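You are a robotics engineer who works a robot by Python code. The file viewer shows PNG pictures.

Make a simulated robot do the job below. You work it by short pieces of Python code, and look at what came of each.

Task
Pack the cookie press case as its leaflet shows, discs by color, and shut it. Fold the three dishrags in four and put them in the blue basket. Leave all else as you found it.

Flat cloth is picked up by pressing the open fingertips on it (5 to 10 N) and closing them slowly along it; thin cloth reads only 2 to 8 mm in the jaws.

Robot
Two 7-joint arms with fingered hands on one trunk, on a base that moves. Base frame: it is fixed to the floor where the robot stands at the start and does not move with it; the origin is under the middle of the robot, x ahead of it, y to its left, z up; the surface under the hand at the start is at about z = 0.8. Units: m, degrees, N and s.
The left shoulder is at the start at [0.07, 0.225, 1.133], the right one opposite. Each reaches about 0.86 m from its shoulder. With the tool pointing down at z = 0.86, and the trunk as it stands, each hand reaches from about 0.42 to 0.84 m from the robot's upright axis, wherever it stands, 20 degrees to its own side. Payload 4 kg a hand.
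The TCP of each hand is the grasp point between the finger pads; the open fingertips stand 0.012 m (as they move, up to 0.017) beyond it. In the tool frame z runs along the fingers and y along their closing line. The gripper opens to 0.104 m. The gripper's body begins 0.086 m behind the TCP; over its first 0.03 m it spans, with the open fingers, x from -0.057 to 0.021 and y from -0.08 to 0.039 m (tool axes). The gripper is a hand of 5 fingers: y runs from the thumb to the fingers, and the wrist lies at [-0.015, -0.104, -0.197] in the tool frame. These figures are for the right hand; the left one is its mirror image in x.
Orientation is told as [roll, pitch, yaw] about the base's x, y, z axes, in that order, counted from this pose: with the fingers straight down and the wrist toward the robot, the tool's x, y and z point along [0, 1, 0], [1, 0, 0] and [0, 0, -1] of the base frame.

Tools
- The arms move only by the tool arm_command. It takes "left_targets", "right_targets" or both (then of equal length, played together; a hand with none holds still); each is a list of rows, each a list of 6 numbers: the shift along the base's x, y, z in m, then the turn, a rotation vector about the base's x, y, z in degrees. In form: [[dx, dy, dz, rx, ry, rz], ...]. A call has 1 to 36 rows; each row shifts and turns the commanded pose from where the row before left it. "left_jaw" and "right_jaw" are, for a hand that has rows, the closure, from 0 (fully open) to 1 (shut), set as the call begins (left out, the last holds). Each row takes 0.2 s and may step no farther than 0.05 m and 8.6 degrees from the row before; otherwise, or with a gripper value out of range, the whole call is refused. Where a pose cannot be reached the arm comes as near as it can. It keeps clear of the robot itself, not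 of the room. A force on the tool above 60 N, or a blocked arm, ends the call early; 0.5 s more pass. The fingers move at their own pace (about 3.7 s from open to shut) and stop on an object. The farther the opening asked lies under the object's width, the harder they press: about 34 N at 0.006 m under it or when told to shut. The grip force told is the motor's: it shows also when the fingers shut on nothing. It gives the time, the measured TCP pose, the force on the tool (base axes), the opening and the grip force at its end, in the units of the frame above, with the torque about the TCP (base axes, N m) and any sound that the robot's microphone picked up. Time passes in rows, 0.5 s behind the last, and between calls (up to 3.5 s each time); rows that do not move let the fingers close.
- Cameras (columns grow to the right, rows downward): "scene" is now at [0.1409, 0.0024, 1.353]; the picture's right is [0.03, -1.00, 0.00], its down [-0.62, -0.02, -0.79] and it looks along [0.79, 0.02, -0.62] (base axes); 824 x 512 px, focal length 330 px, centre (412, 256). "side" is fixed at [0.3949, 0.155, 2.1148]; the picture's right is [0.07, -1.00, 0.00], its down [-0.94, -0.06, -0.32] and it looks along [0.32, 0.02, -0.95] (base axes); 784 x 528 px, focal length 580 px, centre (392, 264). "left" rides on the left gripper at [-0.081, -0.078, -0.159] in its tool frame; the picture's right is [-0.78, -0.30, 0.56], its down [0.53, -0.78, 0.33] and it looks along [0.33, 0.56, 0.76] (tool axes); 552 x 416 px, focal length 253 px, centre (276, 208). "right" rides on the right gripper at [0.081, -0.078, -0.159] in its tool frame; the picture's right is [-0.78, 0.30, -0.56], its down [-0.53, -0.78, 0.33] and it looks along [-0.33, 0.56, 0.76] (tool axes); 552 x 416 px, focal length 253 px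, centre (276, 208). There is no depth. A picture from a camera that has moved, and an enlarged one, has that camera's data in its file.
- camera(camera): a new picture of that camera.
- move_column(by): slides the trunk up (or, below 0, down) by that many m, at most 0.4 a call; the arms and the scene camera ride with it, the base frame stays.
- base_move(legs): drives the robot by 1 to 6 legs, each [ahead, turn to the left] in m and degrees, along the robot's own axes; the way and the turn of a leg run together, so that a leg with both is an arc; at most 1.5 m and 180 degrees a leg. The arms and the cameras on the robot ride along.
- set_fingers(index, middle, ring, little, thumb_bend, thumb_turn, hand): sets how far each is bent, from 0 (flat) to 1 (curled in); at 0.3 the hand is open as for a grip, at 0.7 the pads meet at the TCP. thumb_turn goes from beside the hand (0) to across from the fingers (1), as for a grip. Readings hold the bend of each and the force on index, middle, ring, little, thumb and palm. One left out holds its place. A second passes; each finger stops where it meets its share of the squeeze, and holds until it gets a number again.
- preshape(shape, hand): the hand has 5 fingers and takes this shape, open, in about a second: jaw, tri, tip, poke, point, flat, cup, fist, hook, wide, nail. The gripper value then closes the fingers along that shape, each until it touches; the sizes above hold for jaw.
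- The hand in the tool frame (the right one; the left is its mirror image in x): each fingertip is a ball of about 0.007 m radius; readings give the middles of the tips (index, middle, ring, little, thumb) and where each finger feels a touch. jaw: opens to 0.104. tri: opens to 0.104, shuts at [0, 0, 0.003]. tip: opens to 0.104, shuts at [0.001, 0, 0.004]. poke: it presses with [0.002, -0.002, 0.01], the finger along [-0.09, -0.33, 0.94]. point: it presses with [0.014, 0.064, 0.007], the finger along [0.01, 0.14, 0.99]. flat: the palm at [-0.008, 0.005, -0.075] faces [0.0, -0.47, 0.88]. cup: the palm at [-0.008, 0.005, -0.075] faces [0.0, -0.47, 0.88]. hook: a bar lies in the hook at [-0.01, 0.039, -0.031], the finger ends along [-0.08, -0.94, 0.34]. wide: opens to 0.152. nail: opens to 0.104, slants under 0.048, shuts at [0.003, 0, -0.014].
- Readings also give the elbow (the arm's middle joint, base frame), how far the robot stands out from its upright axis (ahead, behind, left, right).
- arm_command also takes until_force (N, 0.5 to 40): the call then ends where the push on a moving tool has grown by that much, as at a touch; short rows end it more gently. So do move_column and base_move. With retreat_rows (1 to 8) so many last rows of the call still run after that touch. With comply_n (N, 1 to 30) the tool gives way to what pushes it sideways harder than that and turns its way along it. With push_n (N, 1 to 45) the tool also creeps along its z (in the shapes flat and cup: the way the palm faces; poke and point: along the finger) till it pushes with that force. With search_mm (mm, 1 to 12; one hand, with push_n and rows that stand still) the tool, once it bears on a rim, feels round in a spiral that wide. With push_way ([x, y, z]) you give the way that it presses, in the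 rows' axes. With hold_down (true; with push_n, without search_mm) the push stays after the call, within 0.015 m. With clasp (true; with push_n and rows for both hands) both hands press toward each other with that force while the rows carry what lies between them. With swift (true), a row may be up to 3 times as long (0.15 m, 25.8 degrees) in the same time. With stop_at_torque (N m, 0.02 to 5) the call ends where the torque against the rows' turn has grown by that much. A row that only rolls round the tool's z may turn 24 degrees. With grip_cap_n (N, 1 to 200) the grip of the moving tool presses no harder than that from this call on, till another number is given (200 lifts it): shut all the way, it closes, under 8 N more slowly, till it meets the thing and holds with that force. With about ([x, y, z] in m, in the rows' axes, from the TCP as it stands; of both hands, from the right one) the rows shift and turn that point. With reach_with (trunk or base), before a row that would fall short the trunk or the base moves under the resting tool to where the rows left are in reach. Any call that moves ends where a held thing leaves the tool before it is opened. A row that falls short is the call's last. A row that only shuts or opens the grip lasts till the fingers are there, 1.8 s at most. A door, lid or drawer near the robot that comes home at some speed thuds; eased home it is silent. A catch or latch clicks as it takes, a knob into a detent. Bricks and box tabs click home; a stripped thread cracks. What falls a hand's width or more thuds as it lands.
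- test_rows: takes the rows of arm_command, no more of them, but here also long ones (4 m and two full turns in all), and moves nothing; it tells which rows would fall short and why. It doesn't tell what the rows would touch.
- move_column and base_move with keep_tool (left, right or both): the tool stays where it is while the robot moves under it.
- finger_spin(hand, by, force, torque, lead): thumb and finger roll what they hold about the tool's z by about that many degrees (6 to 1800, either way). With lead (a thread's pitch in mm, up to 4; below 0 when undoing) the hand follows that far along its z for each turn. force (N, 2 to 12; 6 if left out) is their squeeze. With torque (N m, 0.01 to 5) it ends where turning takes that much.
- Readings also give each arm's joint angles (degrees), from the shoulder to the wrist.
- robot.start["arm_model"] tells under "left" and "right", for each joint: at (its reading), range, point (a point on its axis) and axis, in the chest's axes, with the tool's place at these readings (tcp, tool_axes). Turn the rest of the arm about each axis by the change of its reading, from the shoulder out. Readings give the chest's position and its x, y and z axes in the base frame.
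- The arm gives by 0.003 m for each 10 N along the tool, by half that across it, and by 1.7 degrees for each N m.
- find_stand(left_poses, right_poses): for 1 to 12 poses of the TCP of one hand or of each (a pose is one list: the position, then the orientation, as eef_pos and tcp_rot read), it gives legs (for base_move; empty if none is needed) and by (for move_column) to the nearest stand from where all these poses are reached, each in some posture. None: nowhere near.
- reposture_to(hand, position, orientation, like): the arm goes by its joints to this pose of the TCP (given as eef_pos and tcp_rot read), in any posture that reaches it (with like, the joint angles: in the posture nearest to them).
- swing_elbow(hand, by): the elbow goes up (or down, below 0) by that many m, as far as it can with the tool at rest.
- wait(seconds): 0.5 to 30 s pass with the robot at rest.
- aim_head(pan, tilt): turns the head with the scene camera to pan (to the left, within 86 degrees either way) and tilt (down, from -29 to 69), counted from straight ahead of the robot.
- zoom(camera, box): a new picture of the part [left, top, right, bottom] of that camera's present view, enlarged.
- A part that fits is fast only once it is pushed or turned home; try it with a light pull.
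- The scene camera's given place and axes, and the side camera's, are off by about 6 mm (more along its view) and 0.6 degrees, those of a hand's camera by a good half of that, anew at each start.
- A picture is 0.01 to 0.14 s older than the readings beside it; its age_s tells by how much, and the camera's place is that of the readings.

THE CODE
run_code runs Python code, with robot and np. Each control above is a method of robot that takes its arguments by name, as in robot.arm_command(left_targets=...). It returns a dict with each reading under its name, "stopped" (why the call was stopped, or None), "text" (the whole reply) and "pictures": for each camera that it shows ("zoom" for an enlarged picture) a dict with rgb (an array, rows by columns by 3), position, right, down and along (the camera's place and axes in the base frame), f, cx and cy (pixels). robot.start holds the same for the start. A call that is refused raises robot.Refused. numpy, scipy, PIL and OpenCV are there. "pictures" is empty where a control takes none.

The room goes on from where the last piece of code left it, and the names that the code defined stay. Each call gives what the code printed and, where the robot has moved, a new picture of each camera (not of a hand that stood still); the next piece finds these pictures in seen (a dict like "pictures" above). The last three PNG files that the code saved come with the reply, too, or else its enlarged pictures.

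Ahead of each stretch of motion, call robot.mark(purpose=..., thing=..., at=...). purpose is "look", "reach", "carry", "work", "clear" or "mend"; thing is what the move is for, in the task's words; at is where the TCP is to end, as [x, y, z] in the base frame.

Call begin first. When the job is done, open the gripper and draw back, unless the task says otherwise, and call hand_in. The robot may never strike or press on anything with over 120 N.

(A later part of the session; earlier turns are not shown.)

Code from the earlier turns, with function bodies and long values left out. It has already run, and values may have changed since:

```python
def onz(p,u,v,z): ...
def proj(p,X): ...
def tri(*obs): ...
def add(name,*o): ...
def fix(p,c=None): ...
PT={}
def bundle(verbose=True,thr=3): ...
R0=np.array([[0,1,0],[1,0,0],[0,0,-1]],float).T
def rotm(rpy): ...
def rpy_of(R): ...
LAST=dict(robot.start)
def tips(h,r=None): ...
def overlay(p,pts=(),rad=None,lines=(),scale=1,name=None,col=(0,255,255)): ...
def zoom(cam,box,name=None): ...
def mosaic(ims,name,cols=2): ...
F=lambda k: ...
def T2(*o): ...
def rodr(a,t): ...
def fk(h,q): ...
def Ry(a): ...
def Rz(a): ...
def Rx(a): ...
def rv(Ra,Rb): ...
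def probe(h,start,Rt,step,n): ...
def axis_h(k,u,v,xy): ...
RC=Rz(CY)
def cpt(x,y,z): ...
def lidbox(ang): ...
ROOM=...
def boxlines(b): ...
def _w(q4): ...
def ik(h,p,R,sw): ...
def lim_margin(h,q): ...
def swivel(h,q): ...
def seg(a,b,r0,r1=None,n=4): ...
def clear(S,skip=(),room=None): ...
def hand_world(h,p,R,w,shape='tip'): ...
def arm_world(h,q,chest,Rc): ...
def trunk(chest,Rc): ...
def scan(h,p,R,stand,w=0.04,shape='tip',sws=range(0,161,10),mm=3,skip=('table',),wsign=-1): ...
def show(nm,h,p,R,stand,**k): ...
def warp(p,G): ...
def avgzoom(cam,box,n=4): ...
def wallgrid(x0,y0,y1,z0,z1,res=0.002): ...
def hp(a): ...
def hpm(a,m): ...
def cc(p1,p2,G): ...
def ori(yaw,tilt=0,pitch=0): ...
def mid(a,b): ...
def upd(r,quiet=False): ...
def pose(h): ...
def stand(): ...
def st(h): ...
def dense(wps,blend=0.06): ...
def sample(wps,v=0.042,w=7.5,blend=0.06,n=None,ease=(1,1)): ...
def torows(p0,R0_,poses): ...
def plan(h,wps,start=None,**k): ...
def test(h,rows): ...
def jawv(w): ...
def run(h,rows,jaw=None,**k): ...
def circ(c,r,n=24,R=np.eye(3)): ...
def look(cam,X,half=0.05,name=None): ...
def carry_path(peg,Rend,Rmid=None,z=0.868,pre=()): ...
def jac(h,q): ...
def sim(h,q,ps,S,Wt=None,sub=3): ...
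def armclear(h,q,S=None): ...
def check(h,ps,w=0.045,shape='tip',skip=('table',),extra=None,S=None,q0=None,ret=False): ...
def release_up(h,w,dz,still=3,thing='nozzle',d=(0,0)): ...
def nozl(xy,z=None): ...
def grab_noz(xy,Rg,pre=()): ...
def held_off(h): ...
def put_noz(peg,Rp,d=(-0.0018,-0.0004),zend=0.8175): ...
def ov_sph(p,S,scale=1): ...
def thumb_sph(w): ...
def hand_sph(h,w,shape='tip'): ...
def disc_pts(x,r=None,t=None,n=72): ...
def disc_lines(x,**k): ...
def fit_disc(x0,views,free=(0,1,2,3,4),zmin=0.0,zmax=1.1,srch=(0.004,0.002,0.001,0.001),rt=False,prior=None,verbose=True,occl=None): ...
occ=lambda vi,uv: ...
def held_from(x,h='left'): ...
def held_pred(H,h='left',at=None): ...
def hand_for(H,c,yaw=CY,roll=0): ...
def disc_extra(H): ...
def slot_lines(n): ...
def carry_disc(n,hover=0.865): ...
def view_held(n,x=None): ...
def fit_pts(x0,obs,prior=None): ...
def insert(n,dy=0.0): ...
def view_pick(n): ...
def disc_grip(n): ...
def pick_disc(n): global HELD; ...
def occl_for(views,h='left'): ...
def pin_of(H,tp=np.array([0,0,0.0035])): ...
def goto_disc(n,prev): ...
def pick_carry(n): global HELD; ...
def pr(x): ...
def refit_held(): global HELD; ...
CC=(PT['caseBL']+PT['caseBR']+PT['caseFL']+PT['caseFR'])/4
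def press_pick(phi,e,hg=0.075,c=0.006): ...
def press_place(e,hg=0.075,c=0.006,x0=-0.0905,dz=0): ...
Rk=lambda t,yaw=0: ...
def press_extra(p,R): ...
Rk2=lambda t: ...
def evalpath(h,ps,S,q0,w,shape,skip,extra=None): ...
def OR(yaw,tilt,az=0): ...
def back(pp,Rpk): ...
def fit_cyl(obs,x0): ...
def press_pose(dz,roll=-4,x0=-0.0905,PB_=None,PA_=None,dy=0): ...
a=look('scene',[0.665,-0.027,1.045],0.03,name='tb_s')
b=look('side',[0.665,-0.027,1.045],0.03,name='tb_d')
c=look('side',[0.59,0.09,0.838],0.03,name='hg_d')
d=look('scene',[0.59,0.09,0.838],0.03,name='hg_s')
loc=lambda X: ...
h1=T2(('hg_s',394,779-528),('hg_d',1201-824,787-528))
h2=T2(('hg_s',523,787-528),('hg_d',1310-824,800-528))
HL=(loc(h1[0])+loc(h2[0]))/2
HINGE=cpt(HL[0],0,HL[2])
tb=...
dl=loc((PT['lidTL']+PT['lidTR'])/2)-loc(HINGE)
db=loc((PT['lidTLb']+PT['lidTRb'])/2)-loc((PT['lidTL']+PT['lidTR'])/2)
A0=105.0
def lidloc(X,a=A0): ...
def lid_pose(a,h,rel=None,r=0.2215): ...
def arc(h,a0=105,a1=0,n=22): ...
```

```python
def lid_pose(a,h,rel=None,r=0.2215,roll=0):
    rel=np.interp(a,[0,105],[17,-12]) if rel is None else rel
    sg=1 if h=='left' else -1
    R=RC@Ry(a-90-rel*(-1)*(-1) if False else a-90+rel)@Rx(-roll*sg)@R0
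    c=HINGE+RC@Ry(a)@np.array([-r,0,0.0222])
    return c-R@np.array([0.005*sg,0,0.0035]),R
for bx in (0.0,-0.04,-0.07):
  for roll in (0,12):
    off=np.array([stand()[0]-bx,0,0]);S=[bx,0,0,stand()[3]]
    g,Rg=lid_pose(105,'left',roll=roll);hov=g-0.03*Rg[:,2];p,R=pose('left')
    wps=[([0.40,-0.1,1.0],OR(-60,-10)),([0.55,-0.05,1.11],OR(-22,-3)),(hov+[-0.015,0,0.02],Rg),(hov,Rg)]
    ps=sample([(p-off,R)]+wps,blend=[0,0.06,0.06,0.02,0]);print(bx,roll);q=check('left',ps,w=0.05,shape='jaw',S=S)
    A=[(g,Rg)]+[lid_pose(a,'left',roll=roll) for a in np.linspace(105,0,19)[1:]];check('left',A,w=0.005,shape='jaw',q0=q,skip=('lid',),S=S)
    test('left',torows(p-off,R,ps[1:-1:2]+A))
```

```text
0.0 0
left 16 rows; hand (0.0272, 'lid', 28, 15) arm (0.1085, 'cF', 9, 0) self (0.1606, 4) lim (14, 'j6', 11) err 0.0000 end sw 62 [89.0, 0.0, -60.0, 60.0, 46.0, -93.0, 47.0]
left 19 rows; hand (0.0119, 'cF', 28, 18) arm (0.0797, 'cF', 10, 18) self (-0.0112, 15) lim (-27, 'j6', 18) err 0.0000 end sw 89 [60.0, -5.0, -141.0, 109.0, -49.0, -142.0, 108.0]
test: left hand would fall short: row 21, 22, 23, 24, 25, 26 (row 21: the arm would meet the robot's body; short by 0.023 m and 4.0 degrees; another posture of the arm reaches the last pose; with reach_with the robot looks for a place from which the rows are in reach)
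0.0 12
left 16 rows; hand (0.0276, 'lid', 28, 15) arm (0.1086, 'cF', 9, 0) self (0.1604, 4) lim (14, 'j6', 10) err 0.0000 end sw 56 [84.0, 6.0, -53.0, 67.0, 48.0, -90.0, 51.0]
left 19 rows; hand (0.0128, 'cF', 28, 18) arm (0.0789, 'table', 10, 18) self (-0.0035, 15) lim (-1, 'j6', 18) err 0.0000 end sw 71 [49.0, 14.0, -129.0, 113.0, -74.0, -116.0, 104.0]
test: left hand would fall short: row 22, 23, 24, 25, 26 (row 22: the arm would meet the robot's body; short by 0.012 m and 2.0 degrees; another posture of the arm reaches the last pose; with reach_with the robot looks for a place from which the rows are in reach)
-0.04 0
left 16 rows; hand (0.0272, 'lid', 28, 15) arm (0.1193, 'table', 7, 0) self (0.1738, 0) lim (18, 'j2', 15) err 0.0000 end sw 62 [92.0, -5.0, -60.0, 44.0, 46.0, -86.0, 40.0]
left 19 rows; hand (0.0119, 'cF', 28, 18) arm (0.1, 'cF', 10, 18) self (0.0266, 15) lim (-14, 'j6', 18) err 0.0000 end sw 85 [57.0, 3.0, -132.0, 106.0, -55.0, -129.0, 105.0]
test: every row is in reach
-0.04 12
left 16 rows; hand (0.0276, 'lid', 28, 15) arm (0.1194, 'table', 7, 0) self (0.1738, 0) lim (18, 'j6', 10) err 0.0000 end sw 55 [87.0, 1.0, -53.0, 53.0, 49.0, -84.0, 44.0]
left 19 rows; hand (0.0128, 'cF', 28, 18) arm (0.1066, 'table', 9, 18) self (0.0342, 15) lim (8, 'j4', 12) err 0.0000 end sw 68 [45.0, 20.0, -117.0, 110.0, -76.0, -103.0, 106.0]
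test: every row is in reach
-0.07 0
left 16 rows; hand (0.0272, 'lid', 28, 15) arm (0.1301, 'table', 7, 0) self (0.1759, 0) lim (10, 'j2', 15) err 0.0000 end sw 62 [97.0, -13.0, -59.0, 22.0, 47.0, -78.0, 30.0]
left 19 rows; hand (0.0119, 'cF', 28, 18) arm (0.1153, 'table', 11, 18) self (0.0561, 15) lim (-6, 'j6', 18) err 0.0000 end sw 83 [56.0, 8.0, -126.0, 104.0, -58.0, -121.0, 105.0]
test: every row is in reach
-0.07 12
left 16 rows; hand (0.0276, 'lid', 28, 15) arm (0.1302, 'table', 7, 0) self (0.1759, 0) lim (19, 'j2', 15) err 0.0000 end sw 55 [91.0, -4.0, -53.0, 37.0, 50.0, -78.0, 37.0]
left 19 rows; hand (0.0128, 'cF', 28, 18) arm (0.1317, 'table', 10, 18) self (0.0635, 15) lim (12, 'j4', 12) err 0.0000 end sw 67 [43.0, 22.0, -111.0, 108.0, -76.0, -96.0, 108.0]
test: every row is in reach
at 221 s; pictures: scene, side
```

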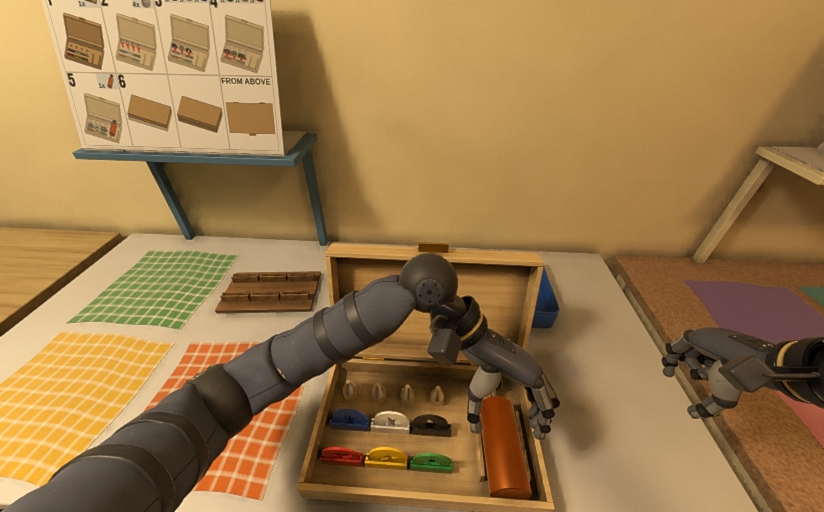

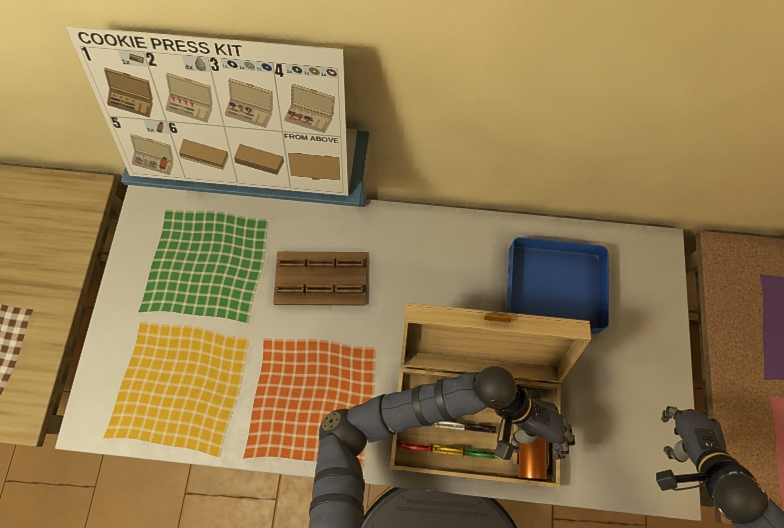

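```python
def lid_pose(a,rel=None,r=0.2222,roll=6,zl=0.0222):
    rel=np.interp(a,[0,105],[14,-10]) if rel is None else rel
    R=RC@Ry(a-90+rel)@Rx(-roll)@R0
    c=HINGE+RC@Ry(a)@np.array([-r,0,zl])
    return c-R@np.array([0.007,0,0.0035]),R
g,Rg=lid_pose(105);hov=g-0.026*Rg[:,2];print(g,rpy_of(Rg),Rg[:,2])
robot.mark(purpose="reach",thing="lid of the case",at=g.tolist())
upd(robot.base_move(legs=[[-0.152,0]]));st('left')
wps=[([0.40,-0.1,1.01],OR(-58,-9)),([0.55,-0.05,1.11],OR(-20,-3)),(hov+[-0.015,0,0.02],Rg),(hov,Rg)]
ps,rows=plan('left',wps,blend=[0,0.08,0.06,0.02,0]);q=check('left',ps,w=0.05,shape='jaw')
A=[(g,Rg)]+[lid_pose(a) for a in np.linspace(105,0,19)[1:]];check('left',A,w=0.005,shape='jaw',q0=q,skip=('lid',))
if test('left',torows(*pose('left'),ps[1:-1:2]+A)):
    run('left',rows,jaw=jawv(0.03));print(LAST['left_fingertips'])
    def tab_lines(a): return boxlines((HINGE+RC@Ry(a)@np.array([-0.2192,0,0.0222]),RC@Ry(a),np.array([0.0077,0.025,0.0025])))
    a=look('left',g,0.04);b=look('scene',g,0.04)
    mosaic([overlay(v,tips('left')[[0,1,2,4]],0.007,lines=tab_lines(105),scale=s) for v,s in((a,1.4),(b,1))],'m.png')
```

```text
[ 0.6661 -0.0341  1.0518] [-6.   5.  -1.9] [-0.0901 -0.1016 -0.9907]
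left p [0.282, -0.1269, 0.9231] rot [-22.3, -3.4, -92.1] F [-1.7, 1.0, 1.1] w 0.0656 g 0.0 ff [0.1, 0.1, 0.0, 0.1, 0.0, 0.0] 
   q [52.9, 7.1, -58.4, 101.4, 83.5, -82.3, -5.4] sw 46 t 222.9 stand [-0.0547, -0.0002, 0.2, 1.1502]
left 16 rows; hand (0.0254, 'lid', 28, 15) arm (0.1243, 'table', 7, 0) self (0.1746, 0) lim (16, 'j2', 15) err 0.0000 end sw 58 [93.0, -7.0, -56.0, 35.0, 49.0, -82.0, 36.0]
left 19 rows; hand (0.0126, 'cF', 28, 18) arm (0.106, 'table', 10, 18) self (0.0447, 15) lim (0, 'j6', 18) err 0.0000 end sw 77 [51.0, 12.0, -124.0, 105.0, -69.0, -115.0, 106.0]
test: every row is in reach
left p [0.6681, -0.0313, 1.077] rot [-5.6, 5.0, -2.1] F [-0.1, -0.3, -1.2] w 0.0291 g 0.1 ff [0.0, 0.0, 0.0, 0.0, 0.0, 0.0] 
   q [96.7, -5.0, -69.6, 34.8, 62.2, -78.0, 38.3] sw 73 t 226.6 stand [-0.0553, -0.0001, 0.2, 1.15]
[[-0.0057, 0.022, 0.0038], [0.0118, 0.0221, 0.0041], [0.0262, 0.0217, -0.0004], [0.0419, 0.0249, -0.0111], [0.0001, -0.0233, 0.0025]]
at 227 s; pictures: scene, right, left, side, m.png
```

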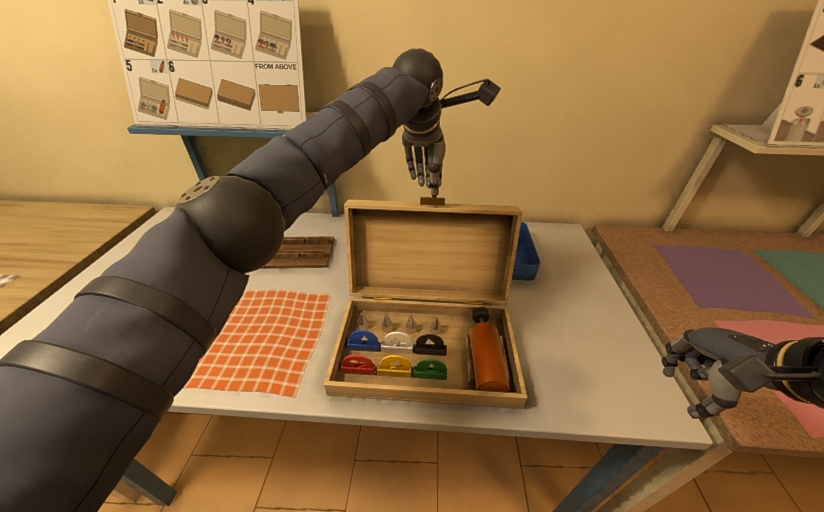

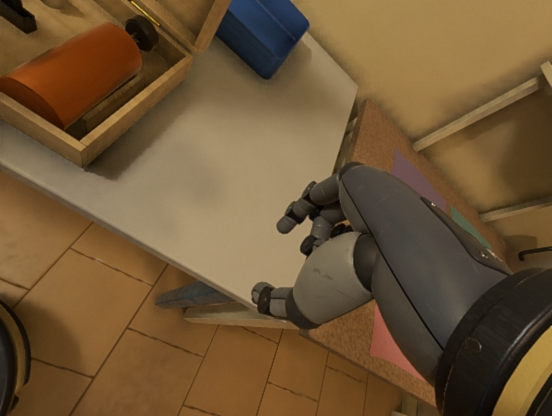

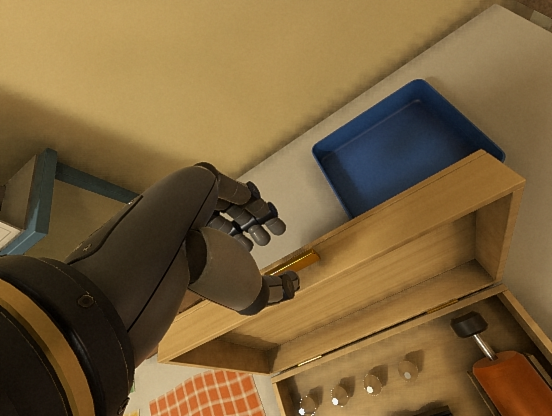

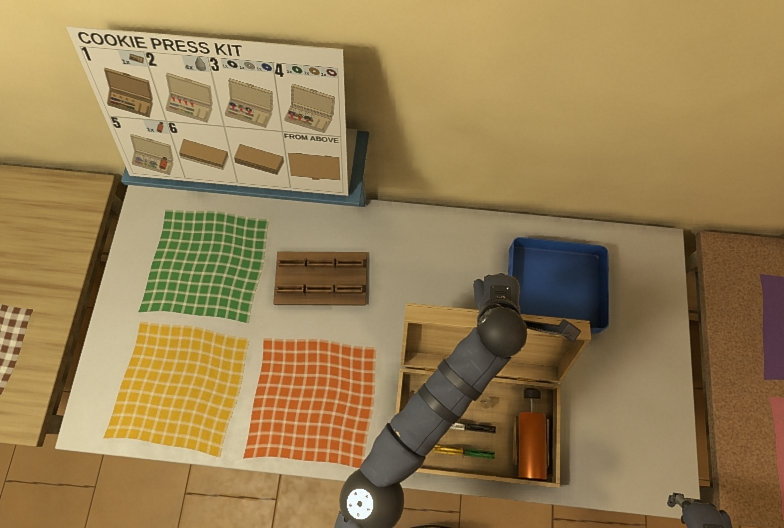

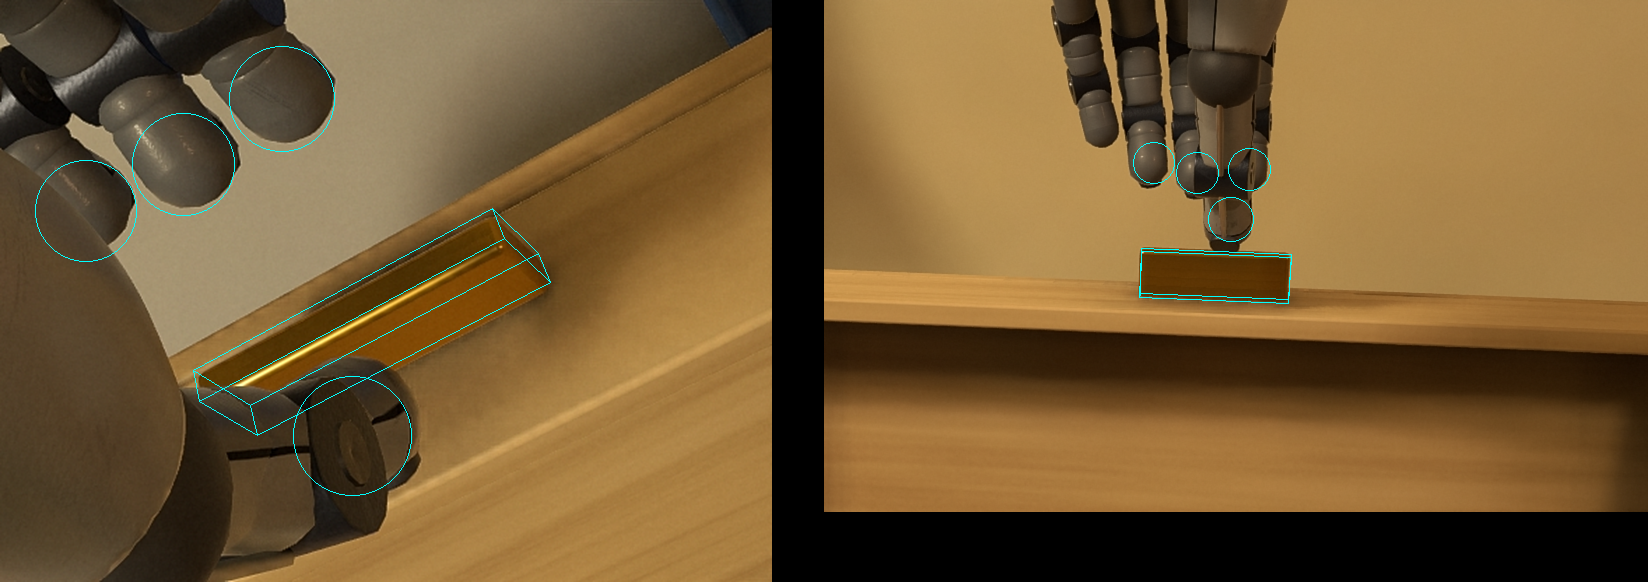

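```python
chk=look('scene',cpt(0,0,0.83),0.12)
g,Rg=lid_pose(105,zl=0.0207)
ps,rows=plan('left',[(g,Rg)],v=0.006)
r=run('left',rows,until_force=5)
run('left',[[0]*6]*4,jaw=1.0,grip_cap_n=12);print(LAST['left_touch'],LAST['left_fingertips'])
a=look('left',g,0.04);b=look('scene',g,0.04)
mosaic([overlay(v,tips('left')[[0,1,2,4]],0.007,lines=tab_lines(105),scale=s) for v,s in((a,1.4),(b,1))]+[overlay(chk)],'m.png')
```

```text
left p [0.6646, -0.0339, 1.0534] rot [-6.1, 4.8, -1.7] F [0.5, 1.0, 1.6] w 0.0291 g 0.0 ff [0.1, 0.0, 0.1, 0.0, 1.2, 0.0] 
   q [97.6, -1.9, -81.5, 40.2, 71.5, -73.2, 43.9] sw 85 t 228.3 stand [-0.0554, -0.0002, 0.2, 1.1501]
left p [0.6641, -0.034, 1.0535] rot [-6.1, 5.1, -1.8] F [0.6, 1.7, 1.7] w 0.0045 g 12.2 ff [6.3, 2.6, 3.7, 0.0, 13.0, 0.0] 
   q [97.6, -2.1, -81.3, 39.8, 71.7, -73.5, 43.4] sw 85 t 230.4 stand [-0.0556, -0.0003, 0.2, 1.1501]
[[-0.006, 0.0012, 0.0035], [0.0103, 0.0008, 0.0035], [0.0286, 0.0008, 0.0], None, [0.005, -0.0235, 0.0115]] [[-0.0063, 0.0048, 0.0036], [0.0103, 0.0063, 0.0036], [0.0298, 0.0059, 0.0006], [0.0416, 0.0024, -0.0122], [-0.0002, -0.0226, 0.0032]]
at 230 s; pictures: scene, left, side, m.png
```

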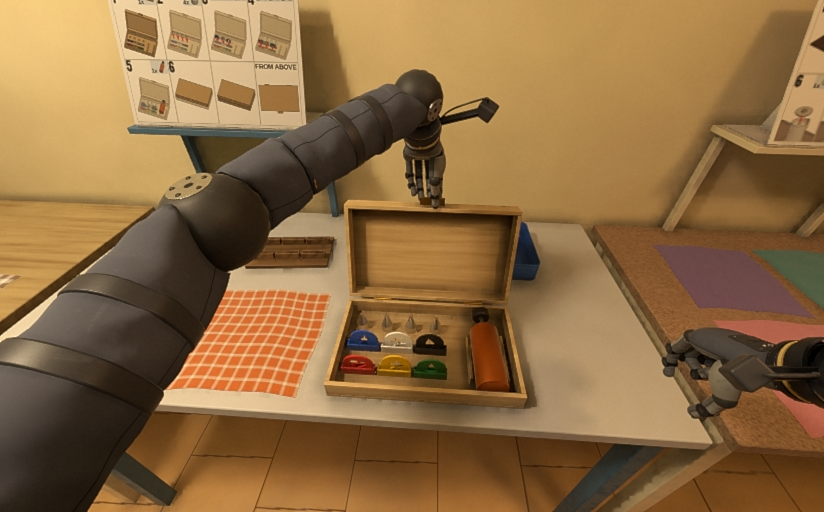

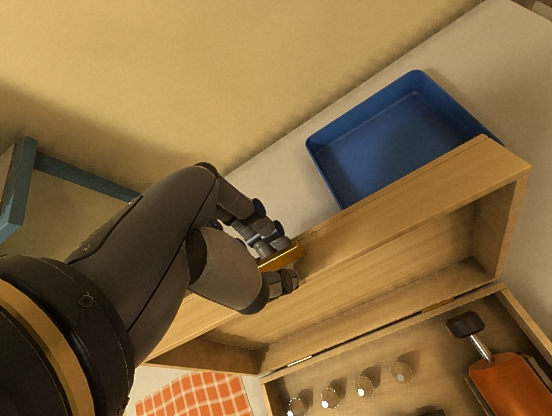

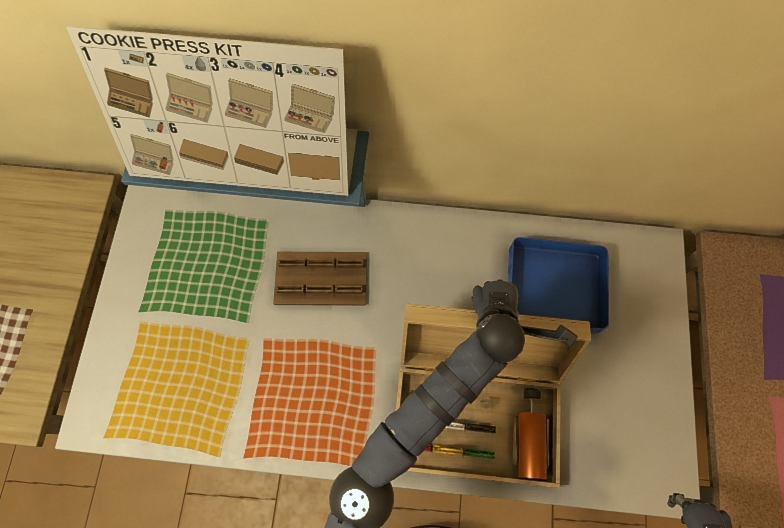

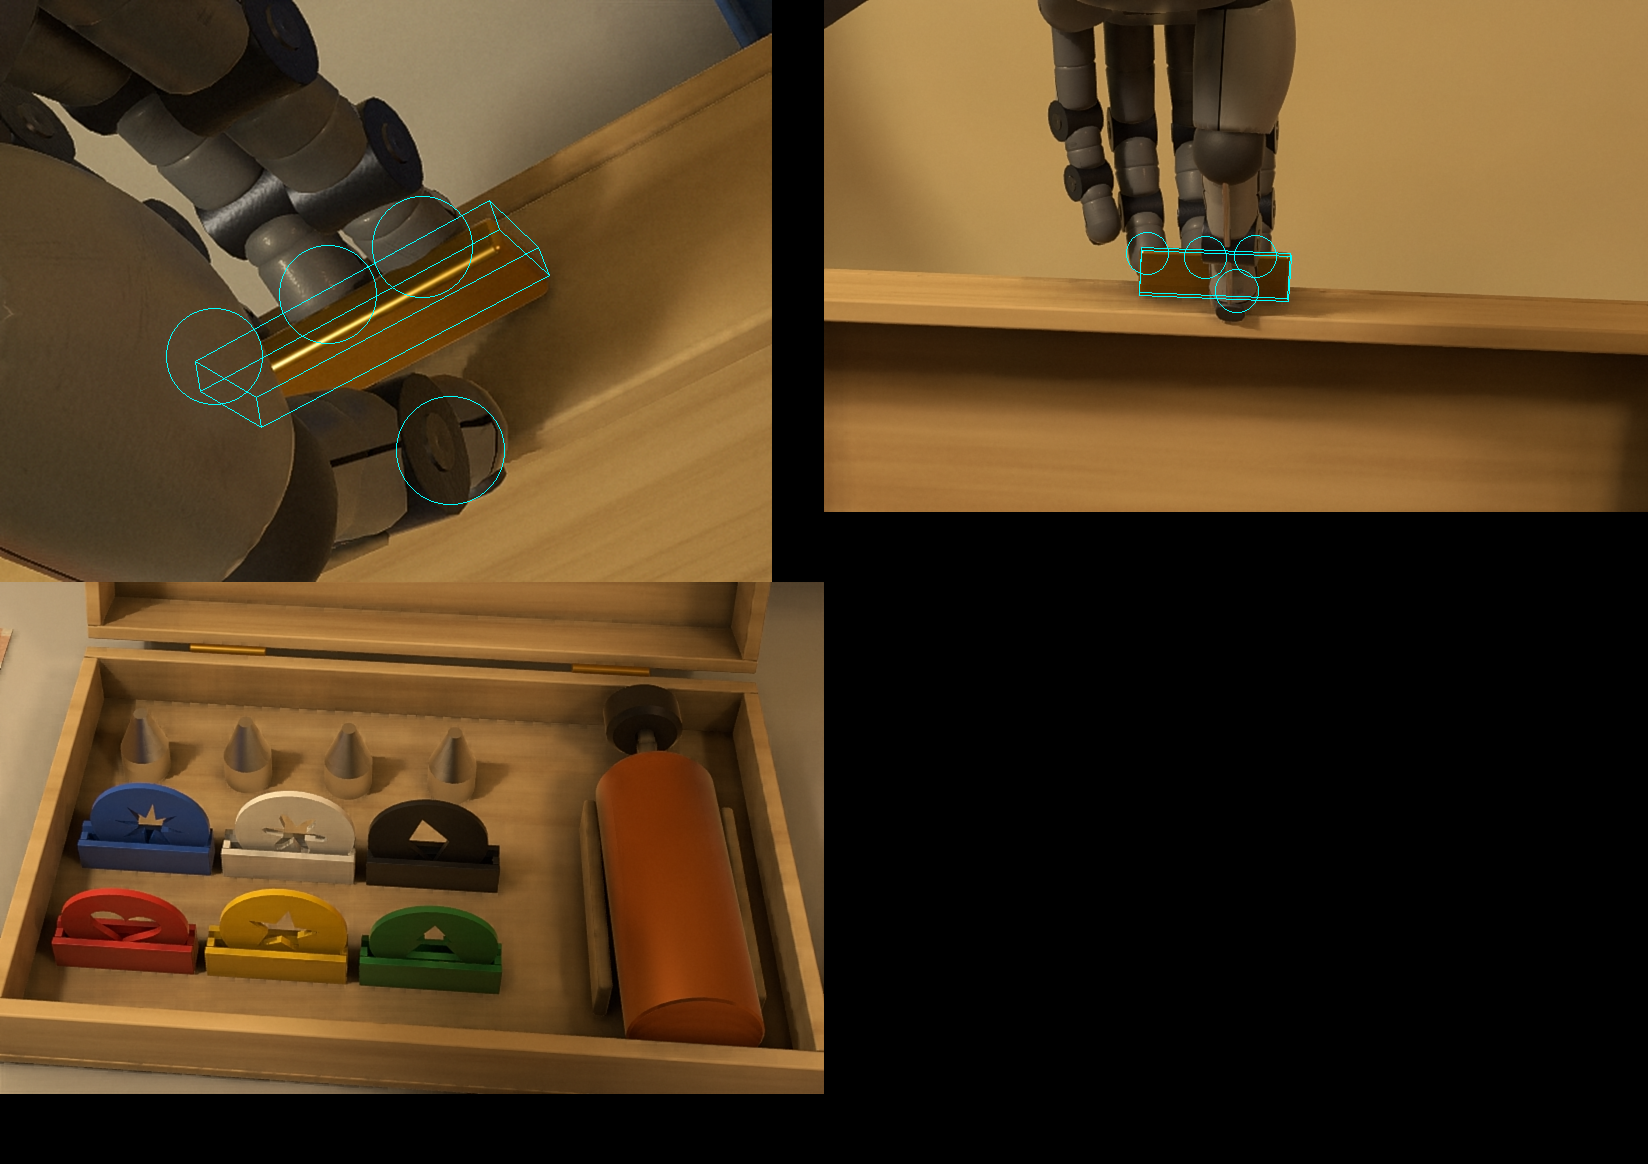

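```python
robot.mark(purpose="work",thing="lid of the case",at=lid_pose(0)[0].tolist())
A=[lid_pose(a,rel=-10+(105-a),r=np.interp(a,[92,105],[0.2228,0.2225]),zl=0.0215) for a in (104,102,99.5,97,94.5,92.7,92)]
run('left',torows(*pose('left'),A)+[[0]*6]*2);print(LAST['left_touch'],LAST['left_fingertips'])
g=pose('left')[0];a=look('left',g,0.04);b=look('scene',g,0.04)
mosaic([overlay(v,tips('left')[[0,1,2,4]],0.007,lines=tab_lines(92),scale=s) for v,s in((a,1.4),(b,1))],'m.png')
```

```text
left p [0.6166, -0.0325, 1.0641] rot [-6.1, 4.8, -1.7] F [0.8, -0.5, -1.3] w 0.0003 g 11.7 ff [7.5, 4.1, 0.9, 0.0, 10.2, 0.1] 
   q [98.0, 6.4, -81.1, 60.8, 69.6, -78.7, 55.4] sw 85 t 232.3 stand [-0.0554, -0.0002, 0.2, 1.1501]
[[-0.006, -0.0028, 0.0043], [0.0114, -0.0029, 0.0059], [0.0267, -0.0033, -0.0001], None, [-0.0008, -0.0088, 0.002]] [[-0.0065, 0.0007, 0.0035], [0.0113, 0.002, 0.0053], [0.0271, 0.0026, 0.001], [0.0416, 0.0024, -0.0122], [0.0003, -0.0153, 0.0026]]
at 232 s; pictures: scene, left, side, m.png
```

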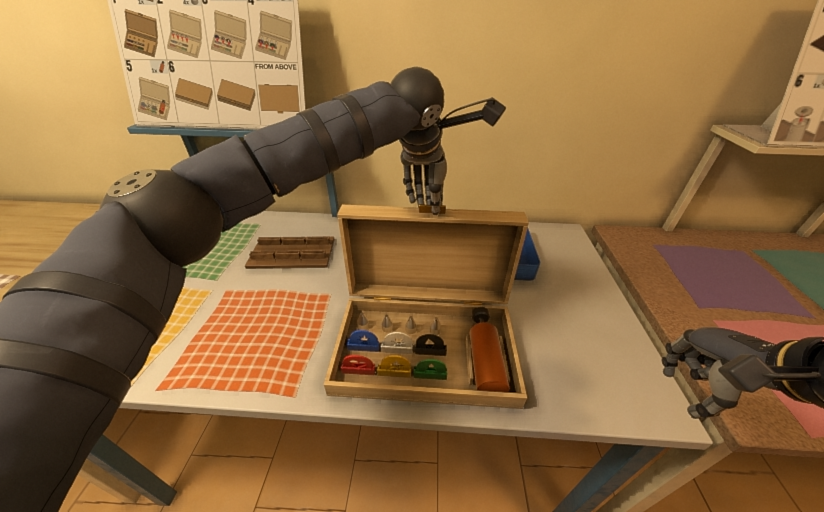

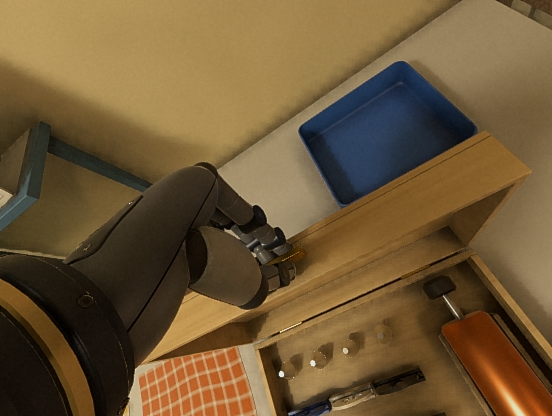

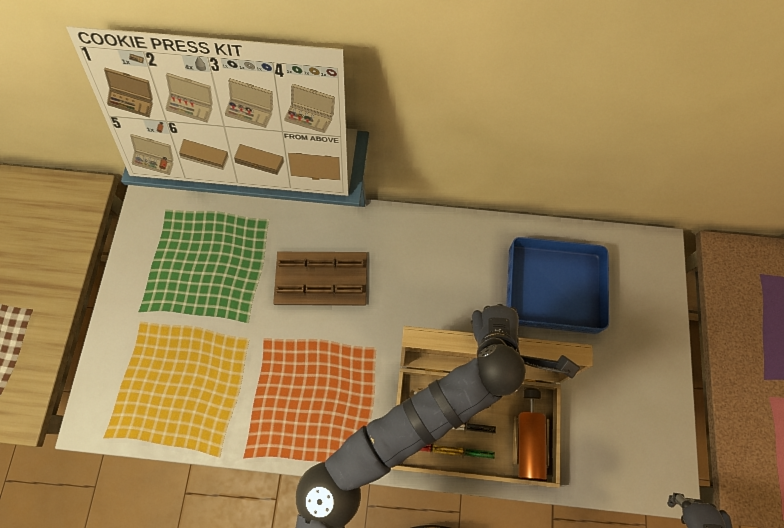

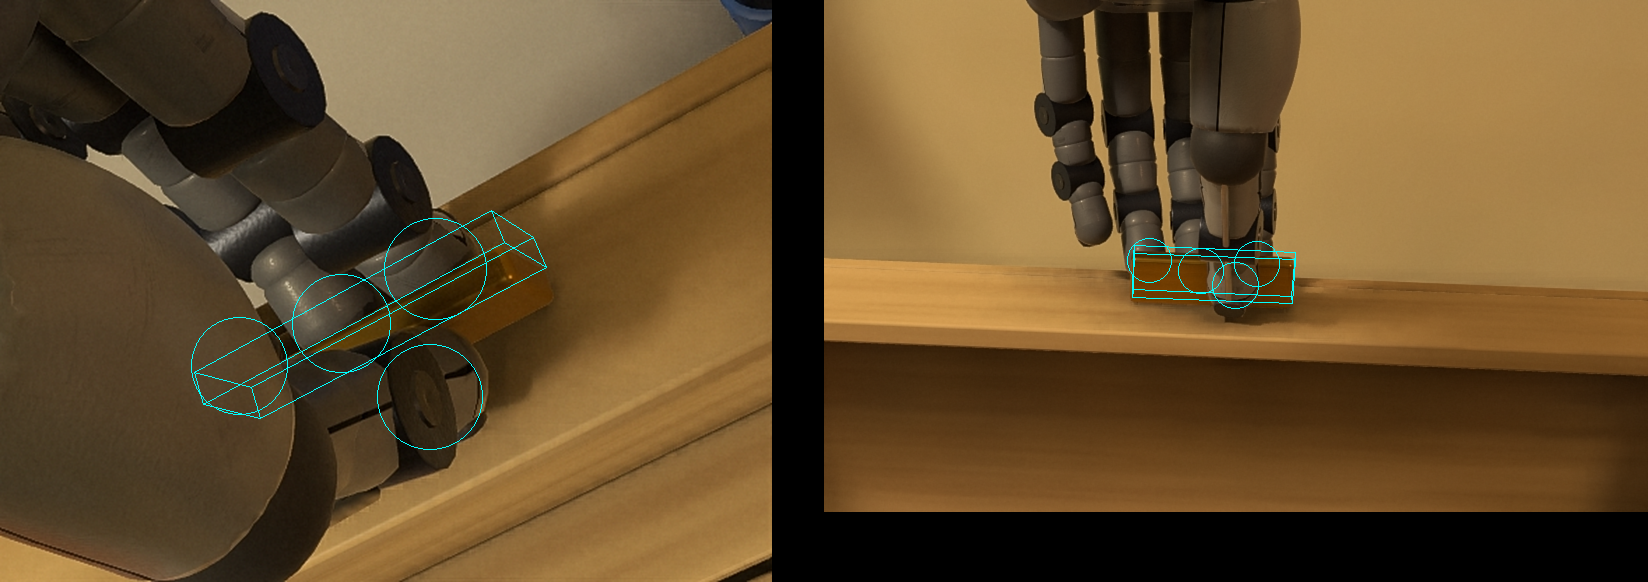

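```python
import inspect
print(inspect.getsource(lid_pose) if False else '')
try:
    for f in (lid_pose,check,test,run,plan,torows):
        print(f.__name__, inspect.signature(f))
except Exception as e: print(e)
p,R=pose('left'); print(p,rpy_of(R))
for a,rel,zl in [(92,3,0.0215),(92,3,0.027),(90.7,4.3,0.027),(45,9,0.027),(0,14,0.027)]:
    pp,RR=lid_pose(a,rel=rel,r=0.2228,zl=zl); print(a,rel,zl,pp.round(4),np.round(rpy_of(RR),1))
print(LAST.keys())
print(LAST['text'][:1500])
```

```text
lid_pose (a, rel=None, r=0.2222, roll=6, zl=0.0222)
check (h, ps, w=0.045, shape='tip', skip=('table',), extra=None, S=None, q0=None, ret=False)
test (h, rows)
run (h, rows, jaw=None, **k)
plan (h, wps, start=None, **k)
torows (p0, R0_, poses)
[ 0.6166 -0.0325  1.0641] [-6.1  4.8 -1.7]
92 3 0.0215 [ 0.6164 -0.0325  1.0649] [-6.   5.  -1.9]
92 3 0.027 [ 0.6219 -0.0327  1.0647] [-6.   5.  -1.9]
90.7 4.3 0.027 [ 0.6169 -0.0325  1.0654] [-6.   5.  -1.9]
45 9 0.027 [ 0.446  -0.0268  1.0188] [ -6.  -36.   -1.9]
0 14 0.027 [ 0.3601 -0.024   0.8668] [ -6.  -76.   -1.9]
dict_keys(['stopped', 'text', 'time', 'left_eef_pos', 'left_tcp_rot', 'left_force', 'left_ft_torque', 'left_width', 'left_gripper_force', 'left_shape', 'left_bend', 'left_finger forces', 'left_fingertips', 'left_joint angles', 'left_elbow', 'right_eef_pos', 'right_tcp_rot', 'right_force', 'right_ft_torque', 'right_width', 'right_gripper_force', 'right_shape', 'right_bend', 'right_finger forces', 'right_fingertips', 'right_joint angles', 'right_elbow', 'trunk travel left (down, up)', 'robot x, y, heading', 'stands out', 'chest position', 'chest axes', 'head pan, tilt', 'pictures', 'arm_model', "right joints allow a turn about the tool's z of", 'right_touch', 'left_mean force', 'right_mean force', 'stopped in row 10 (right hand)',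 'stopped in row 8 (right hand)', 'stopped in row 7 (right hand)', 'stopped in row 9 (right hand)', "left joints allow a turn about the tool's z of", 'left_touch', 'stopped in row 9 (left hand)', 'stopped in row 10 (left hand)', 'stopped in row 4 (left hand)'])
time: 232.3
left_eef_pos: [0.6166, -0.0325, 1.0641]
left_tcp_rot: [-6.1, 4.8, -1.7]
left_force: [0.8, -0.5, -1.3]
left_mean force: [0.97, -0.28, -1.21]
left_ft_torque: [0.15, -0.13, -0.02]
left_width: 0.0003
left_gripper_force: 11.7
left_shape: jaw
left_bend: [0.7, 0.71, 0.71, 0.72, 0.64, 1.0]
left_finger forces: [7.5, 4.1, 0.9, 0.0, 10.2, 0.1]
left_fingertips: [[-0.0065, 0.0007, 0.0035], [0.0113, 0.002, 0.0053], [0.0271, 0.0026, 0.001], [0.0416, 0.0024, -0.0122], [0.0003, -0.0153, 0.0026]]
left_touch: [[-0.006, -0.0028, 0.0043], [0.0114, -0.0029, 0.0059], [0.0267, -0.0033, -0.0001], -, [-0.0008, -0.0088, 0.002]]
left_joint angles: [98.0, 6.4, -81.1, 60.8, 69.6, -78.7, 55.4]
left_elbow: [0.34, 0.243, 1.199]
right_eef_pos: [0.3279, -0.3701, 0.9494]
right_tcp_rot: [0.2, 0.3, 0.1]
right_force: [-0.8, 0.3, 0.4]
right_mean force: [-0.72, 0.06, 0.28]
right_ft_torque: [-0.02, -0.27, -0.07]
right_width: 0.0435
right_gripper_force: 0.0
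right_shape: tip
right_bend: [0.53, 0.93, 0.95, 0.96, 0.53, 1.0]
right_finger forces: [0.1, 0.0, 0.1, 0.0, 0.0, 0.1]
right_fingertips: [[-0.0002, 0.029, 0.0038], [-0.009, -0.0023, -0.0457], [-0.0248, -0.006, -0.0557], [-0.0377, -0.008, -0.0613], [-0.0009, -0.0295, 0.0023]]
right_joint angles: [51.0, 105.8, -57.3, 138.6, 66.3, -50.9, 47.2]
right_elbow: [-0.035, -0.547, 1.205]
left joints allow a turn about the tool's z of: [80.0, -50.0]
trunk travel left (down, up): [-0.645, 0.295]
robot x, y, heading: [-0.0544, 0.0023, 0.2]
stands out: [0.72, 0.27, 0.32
at 232 s; pictures: none, as the robot has not moved
```

```python
def lp(a):
    rel=4.3+(14-4.3)*np.clip((90.7-a)/(90.7-10),0,1)
    return lid_pose(a,rel=rel,r=0.2226,zl=0.027)
angs=[88.5,85,80.5,75.5,70.5,65.5,60.5,55.5,50.5,45.5,40.5,35.5,30.5,25.5,21,17,13.5,10.5,8,6.5]
ps=[lp(a) for a in angs]
p0,R0c=lid_pose(92,rel=3,r=0.2228,zl=0.0215)
rows=torows(p0,R0c,ps)
print(np.round(rows,4))
ps_all=ps+[lp(a) for a in (4,2,0,-1)]
q=check('left',ps_all,w=0.003,shape='jaw',skip=('lid',))
print(q)
test('left',torows(p0,R0c,ps_all))
for c in ('scene','left'):
    robot.camera(camera=c)
```

```text
[[-0.0082  0.0003  0.0013 -0.0642 -1.9345 -0.    ]
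 [-0.0139  0.0005  0.0009 -0.1021 -3.0776  0.    ]
 [-0.0179  0.0006 -0.0001 -0.1313 -3.9569 -0.    ]
 [-0.0198  0.0007 -0.0018 -0.1458 -4.3966  0.    ]
 [-0.0196  0.0006 -0.0035 -0.1458 -4.3966 -0.    ]
 [-0.0192  0.0006 -0.0052 -0.1458 -4.3966  0.    ]
 [-0.0187  0.0006 -0.0068 -0.1458 -4.3966  0.    ]
 [-0.018   0.0006 -0.0084 -0.1458 -4.3966 -0.    ]
 [-0.0172  0.0006 -0.01   -0.1458 -4.3966  0.    ]
 [-0.0163  0.0005 -0.0114 -0.1458 -4.3966 -0.    ]
 [-0.0152  0.0005 -0.0128 -0.1458 -4.3966  0.    ]
 [-0.014   0.0005 -0.0141 -0.1458 -4.3966  0.    ]
 [-0.0128  0.0004 -0.0152 -0.1458 -4.3966 -0.    ]
 [-0.0114  0.0004 -0.0163 -0.1458 -4.3966 -0.    ]
 [-0.009   0.0003 -0.0155 -0.1313 -3.9569  0.    ]
 [-0.007   0.0002 -0.0143 -0.1167 -3.5173 -0.    ]
 [-0.0053  0.0002 -0.0129 -0.1021 -3.0776 -0.    ]
 [-0.0039  0.0001 -0.0113 -0.0875 -2.638   0.    ]
 [-0.0028  0.0001 -0.0096 -0.0809 -2.4386 -0.    ]
 [-0.0015  0.     -0.0058 -0.0497 -1.4992 -0.    ]]
left 24 rows; hand (0.0143, 'cF', 28, 23) arm (0.111, 'table', 13, 23) self (0.0431, 15) lim (-22, 'j6', 22) err 0.0000 end sw 111 [69.0, -6.0, -147.0, 104.0, -38.0, -137.0, 125.0]
[  68.533    -6.3963 -146.9023  104.4052  -38.0529 -136.9784  125.1057]
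test: every row is in reach
at 232 s; pictures: scene, side
```

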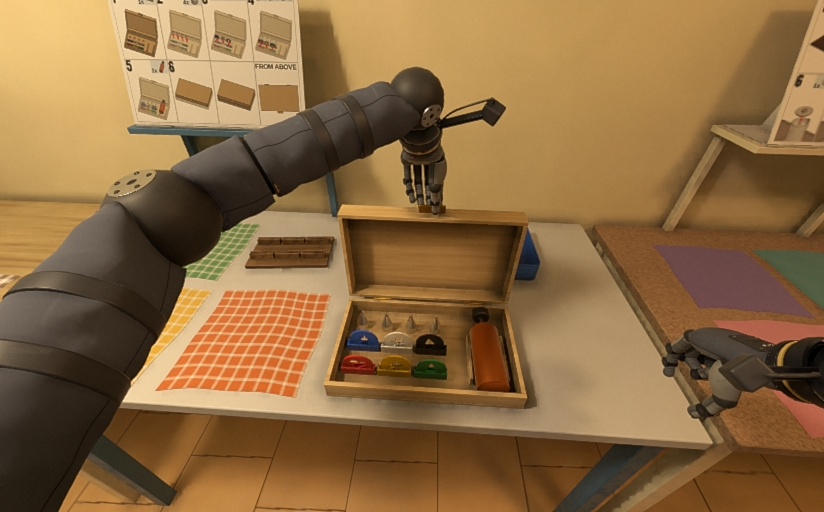

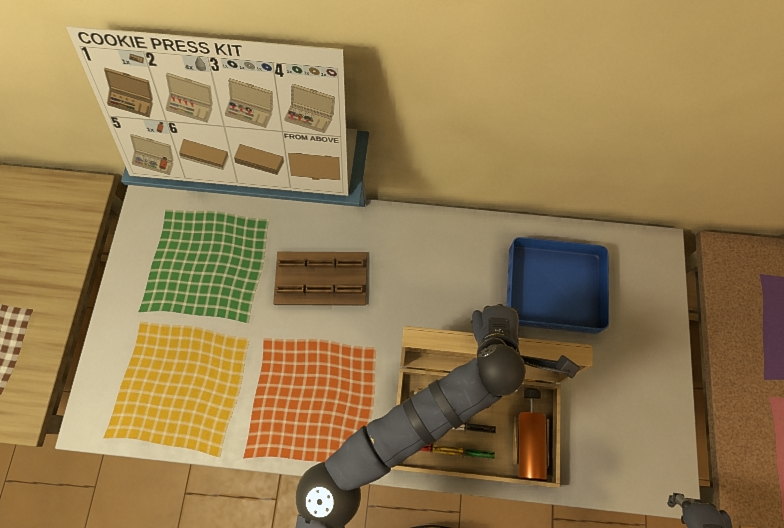

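```python
robot.mark(purpose="work",thing="lid of the case",at=[float(x) for x in lp(0)[0]])
r=run('left',rows)
st('left'); tips('left')
print(ps[-1][0],rpy_of(ps[-1][1]))
```

```text
left p [0.3655, -0.0242, 0.8914] rot [-5.6, -69.7, -2.5] F [1.1, 1.4, -0.8] w 0.0006 g 11.5 ff [8.0, 3.5, 0.5, 0.1, 12.5, 0.0] 
   q [53.5, 14.6, -119.6, 114.7, -62.8, -111.9, 100.5] sw 75 t 236.8 stand [-0.055, -0.0001, 0.2, 1.1502]
left p [0.3655, -0.0242, 0.8914] rot [-5.6, -69.7, -2.5] F [1.1, 1.4, -0.8] w 0.0006 g 11.5 ff [8.0, 3.5, 0.5, 0.1, 12.5, 0.0] 
   q [53.5, 14.6, -119.6, 114.7, -62.8, -111.9, 100.5] sw 75 t 236.8 stand [-0.055, -0.0001, 0.2, 1.1502]
[ 0.3649 -0.0241  0.8923] [ -6.  -69.5  -1.9]
at 237 s; pictures: scene, left, side
```

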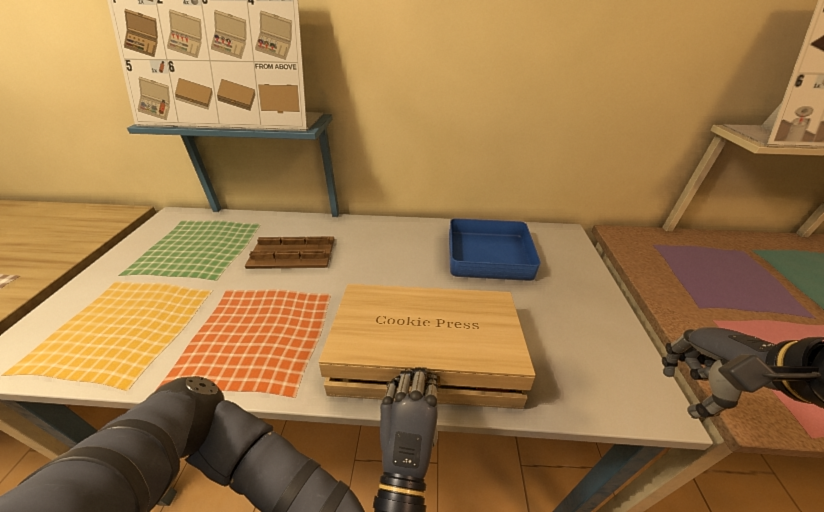

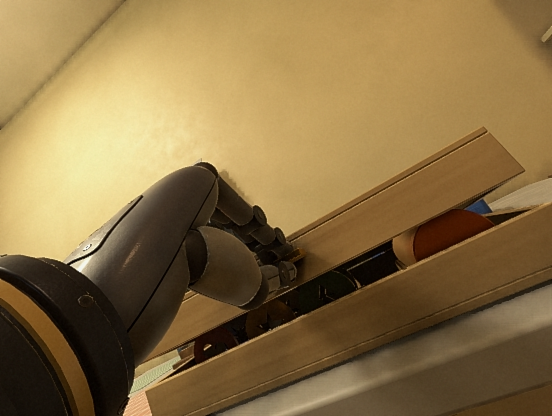

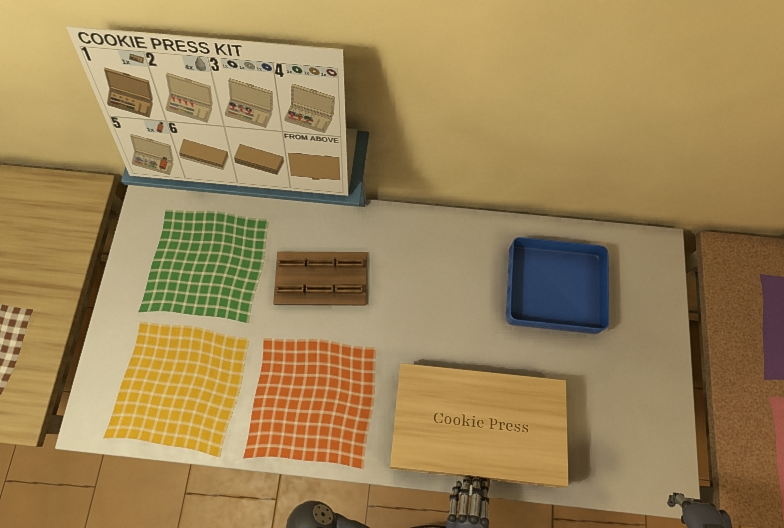

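```python
z=robot.zoom(camera='left',box=[220,220,340,330])
print(LAST['left_fingertips'],LAST['left_touch'])
p,R=pose('left')
for t in LAST['left_fingertips']:
    X=p+R@np.array(t); print(X.round(4), np.round(loc(X),4))
print(ROOM['cF'])
```

```text
[[-0.0061, 0.0006, 0.0031], [0.0095, 0.0018, 0.0022], [0.027, 0.0018, 0.0005], [0.0416, 0.0024, -0.0122], [0.0003, -0.0153, 0.0026]] [[-0.0059, -0.0036, 0.0053], [0.0116, -0.0034, 0.0053], [0.0287, -0.0034, 0.001], None, [0.0, -0.0108, 0.0015]]
[ 0.3678 -0.0307  0.8911] [-0.1127 -0.013   0.8911]
[ 0.3694 -0.0151  0.892 ] [-0.1116  0.0026  0.892 ]
[0.3702 0.0024 0.892 ] [-0.1114  0.0201  0.892 ]
[0.3606 0.0186 0.8965] [-0.1215  0.036   0.8965]
[ 0.3627 -0.024   0.8761] [-0.1181 -0.0066  0.8761]
(array([ 0.3797, -0.018 ,  0.8165]), array([[ 0.9995,  0.0332,  0.    ],
       [-0.0332,  0.9995, -0.    ],
       [-0.    ,  0.    ,  1.    ]]), array([0.004, 0.176, 0.02 ]))
at 237 s; pictures: 488_zoom.png
```

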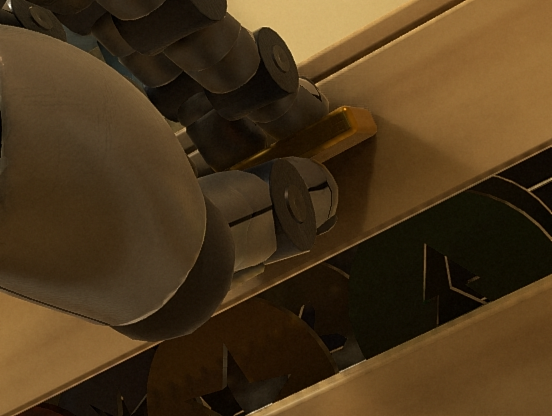

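```python
angs=[5,3.6,2.4,1.4,0.6,0,-0.5,-1.0,-1.5]
ps2=[lp(a) for a in angs]
rows=torows(*ps[-1],ps2)
r=run('left',rows,until_force=7)
print(r['text'][:900])
tips('left')
z=robot.zoom(camera='left',box=[140,120,552,416])
```

```text
STOPPED: stopped in row 8 (left hand): the force on the tool changed by as much as was asked; the commanded pose now lies on the row's line, as far along as the tool got
left p [0.361, -0.0242, 0.8682] rot [-6.1, -76.2, -1.8] F [2.8, 1.1, 2.0] w 0.0006 g 12.1 ff [10.9, 4.0, 0.3, 0.0, 12.8, 0.0] 
   q [43.2, 16.7, -114.2, 106.1, -76.6, -105.5, 101.6] sw 66 t 238.8 stand [-0.0555, -0.0, 0.2, 1.1492]
time: 238.8
left_eef_pos: [0.361, -0.0242, 0.8682]
left_tcp_rot: [-6.1, -76.2, -1.8]
left_force: [2.8, 1.1, 2.0]
left_ft_torque: [-0.01, -0.14, -0.13]
left_width: 0.0006
left_gripper_force: 12.1
left_shape: jaw
left_bend: [0.7, 0.71, 0.71, 0.72, 0.63, 1.0]
left_finger forces: [10.9, 4.0, 0.3, 0.0, 12.8, 0.0]
left_fingertips: [[-0.0045, 0.0007, 0.0024], [0.0105, 0.0016, 0.0027], [0.0271, 0.0031, -0.0012], [0.0416, 0.0024, -0.0122], [0.0003, -0.0153, 0.0026]]
left_touch: [[-0.0045, -0.0036, 0.0042], [0.0124, -0.0029, 0.007], [0.0281, -0.0036, 0.0009], -, [-0.0002, -0.0097, 0.0006]]
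left_joint angles: [43.2, 16.7, -114.2, 106.1, -76.6, -105.5, 101.6]
left_elbow: [0.228, 0.303, 0.91]
right_eef_pos: [0.3278, -0.3699, 0.9495]
right_tcp_rot: [0.2, 0.3, 0.1]
right_force: [-2.2, 2.1, -1.3]
right_ft_torque: [-0.25, -0.33, -0.31]
right_width: 0.0435
right_gripper_force: 0.1
right_shape: tip
right_b
at 239 s; pictures: scene, left, side, 490_zoom.png
```

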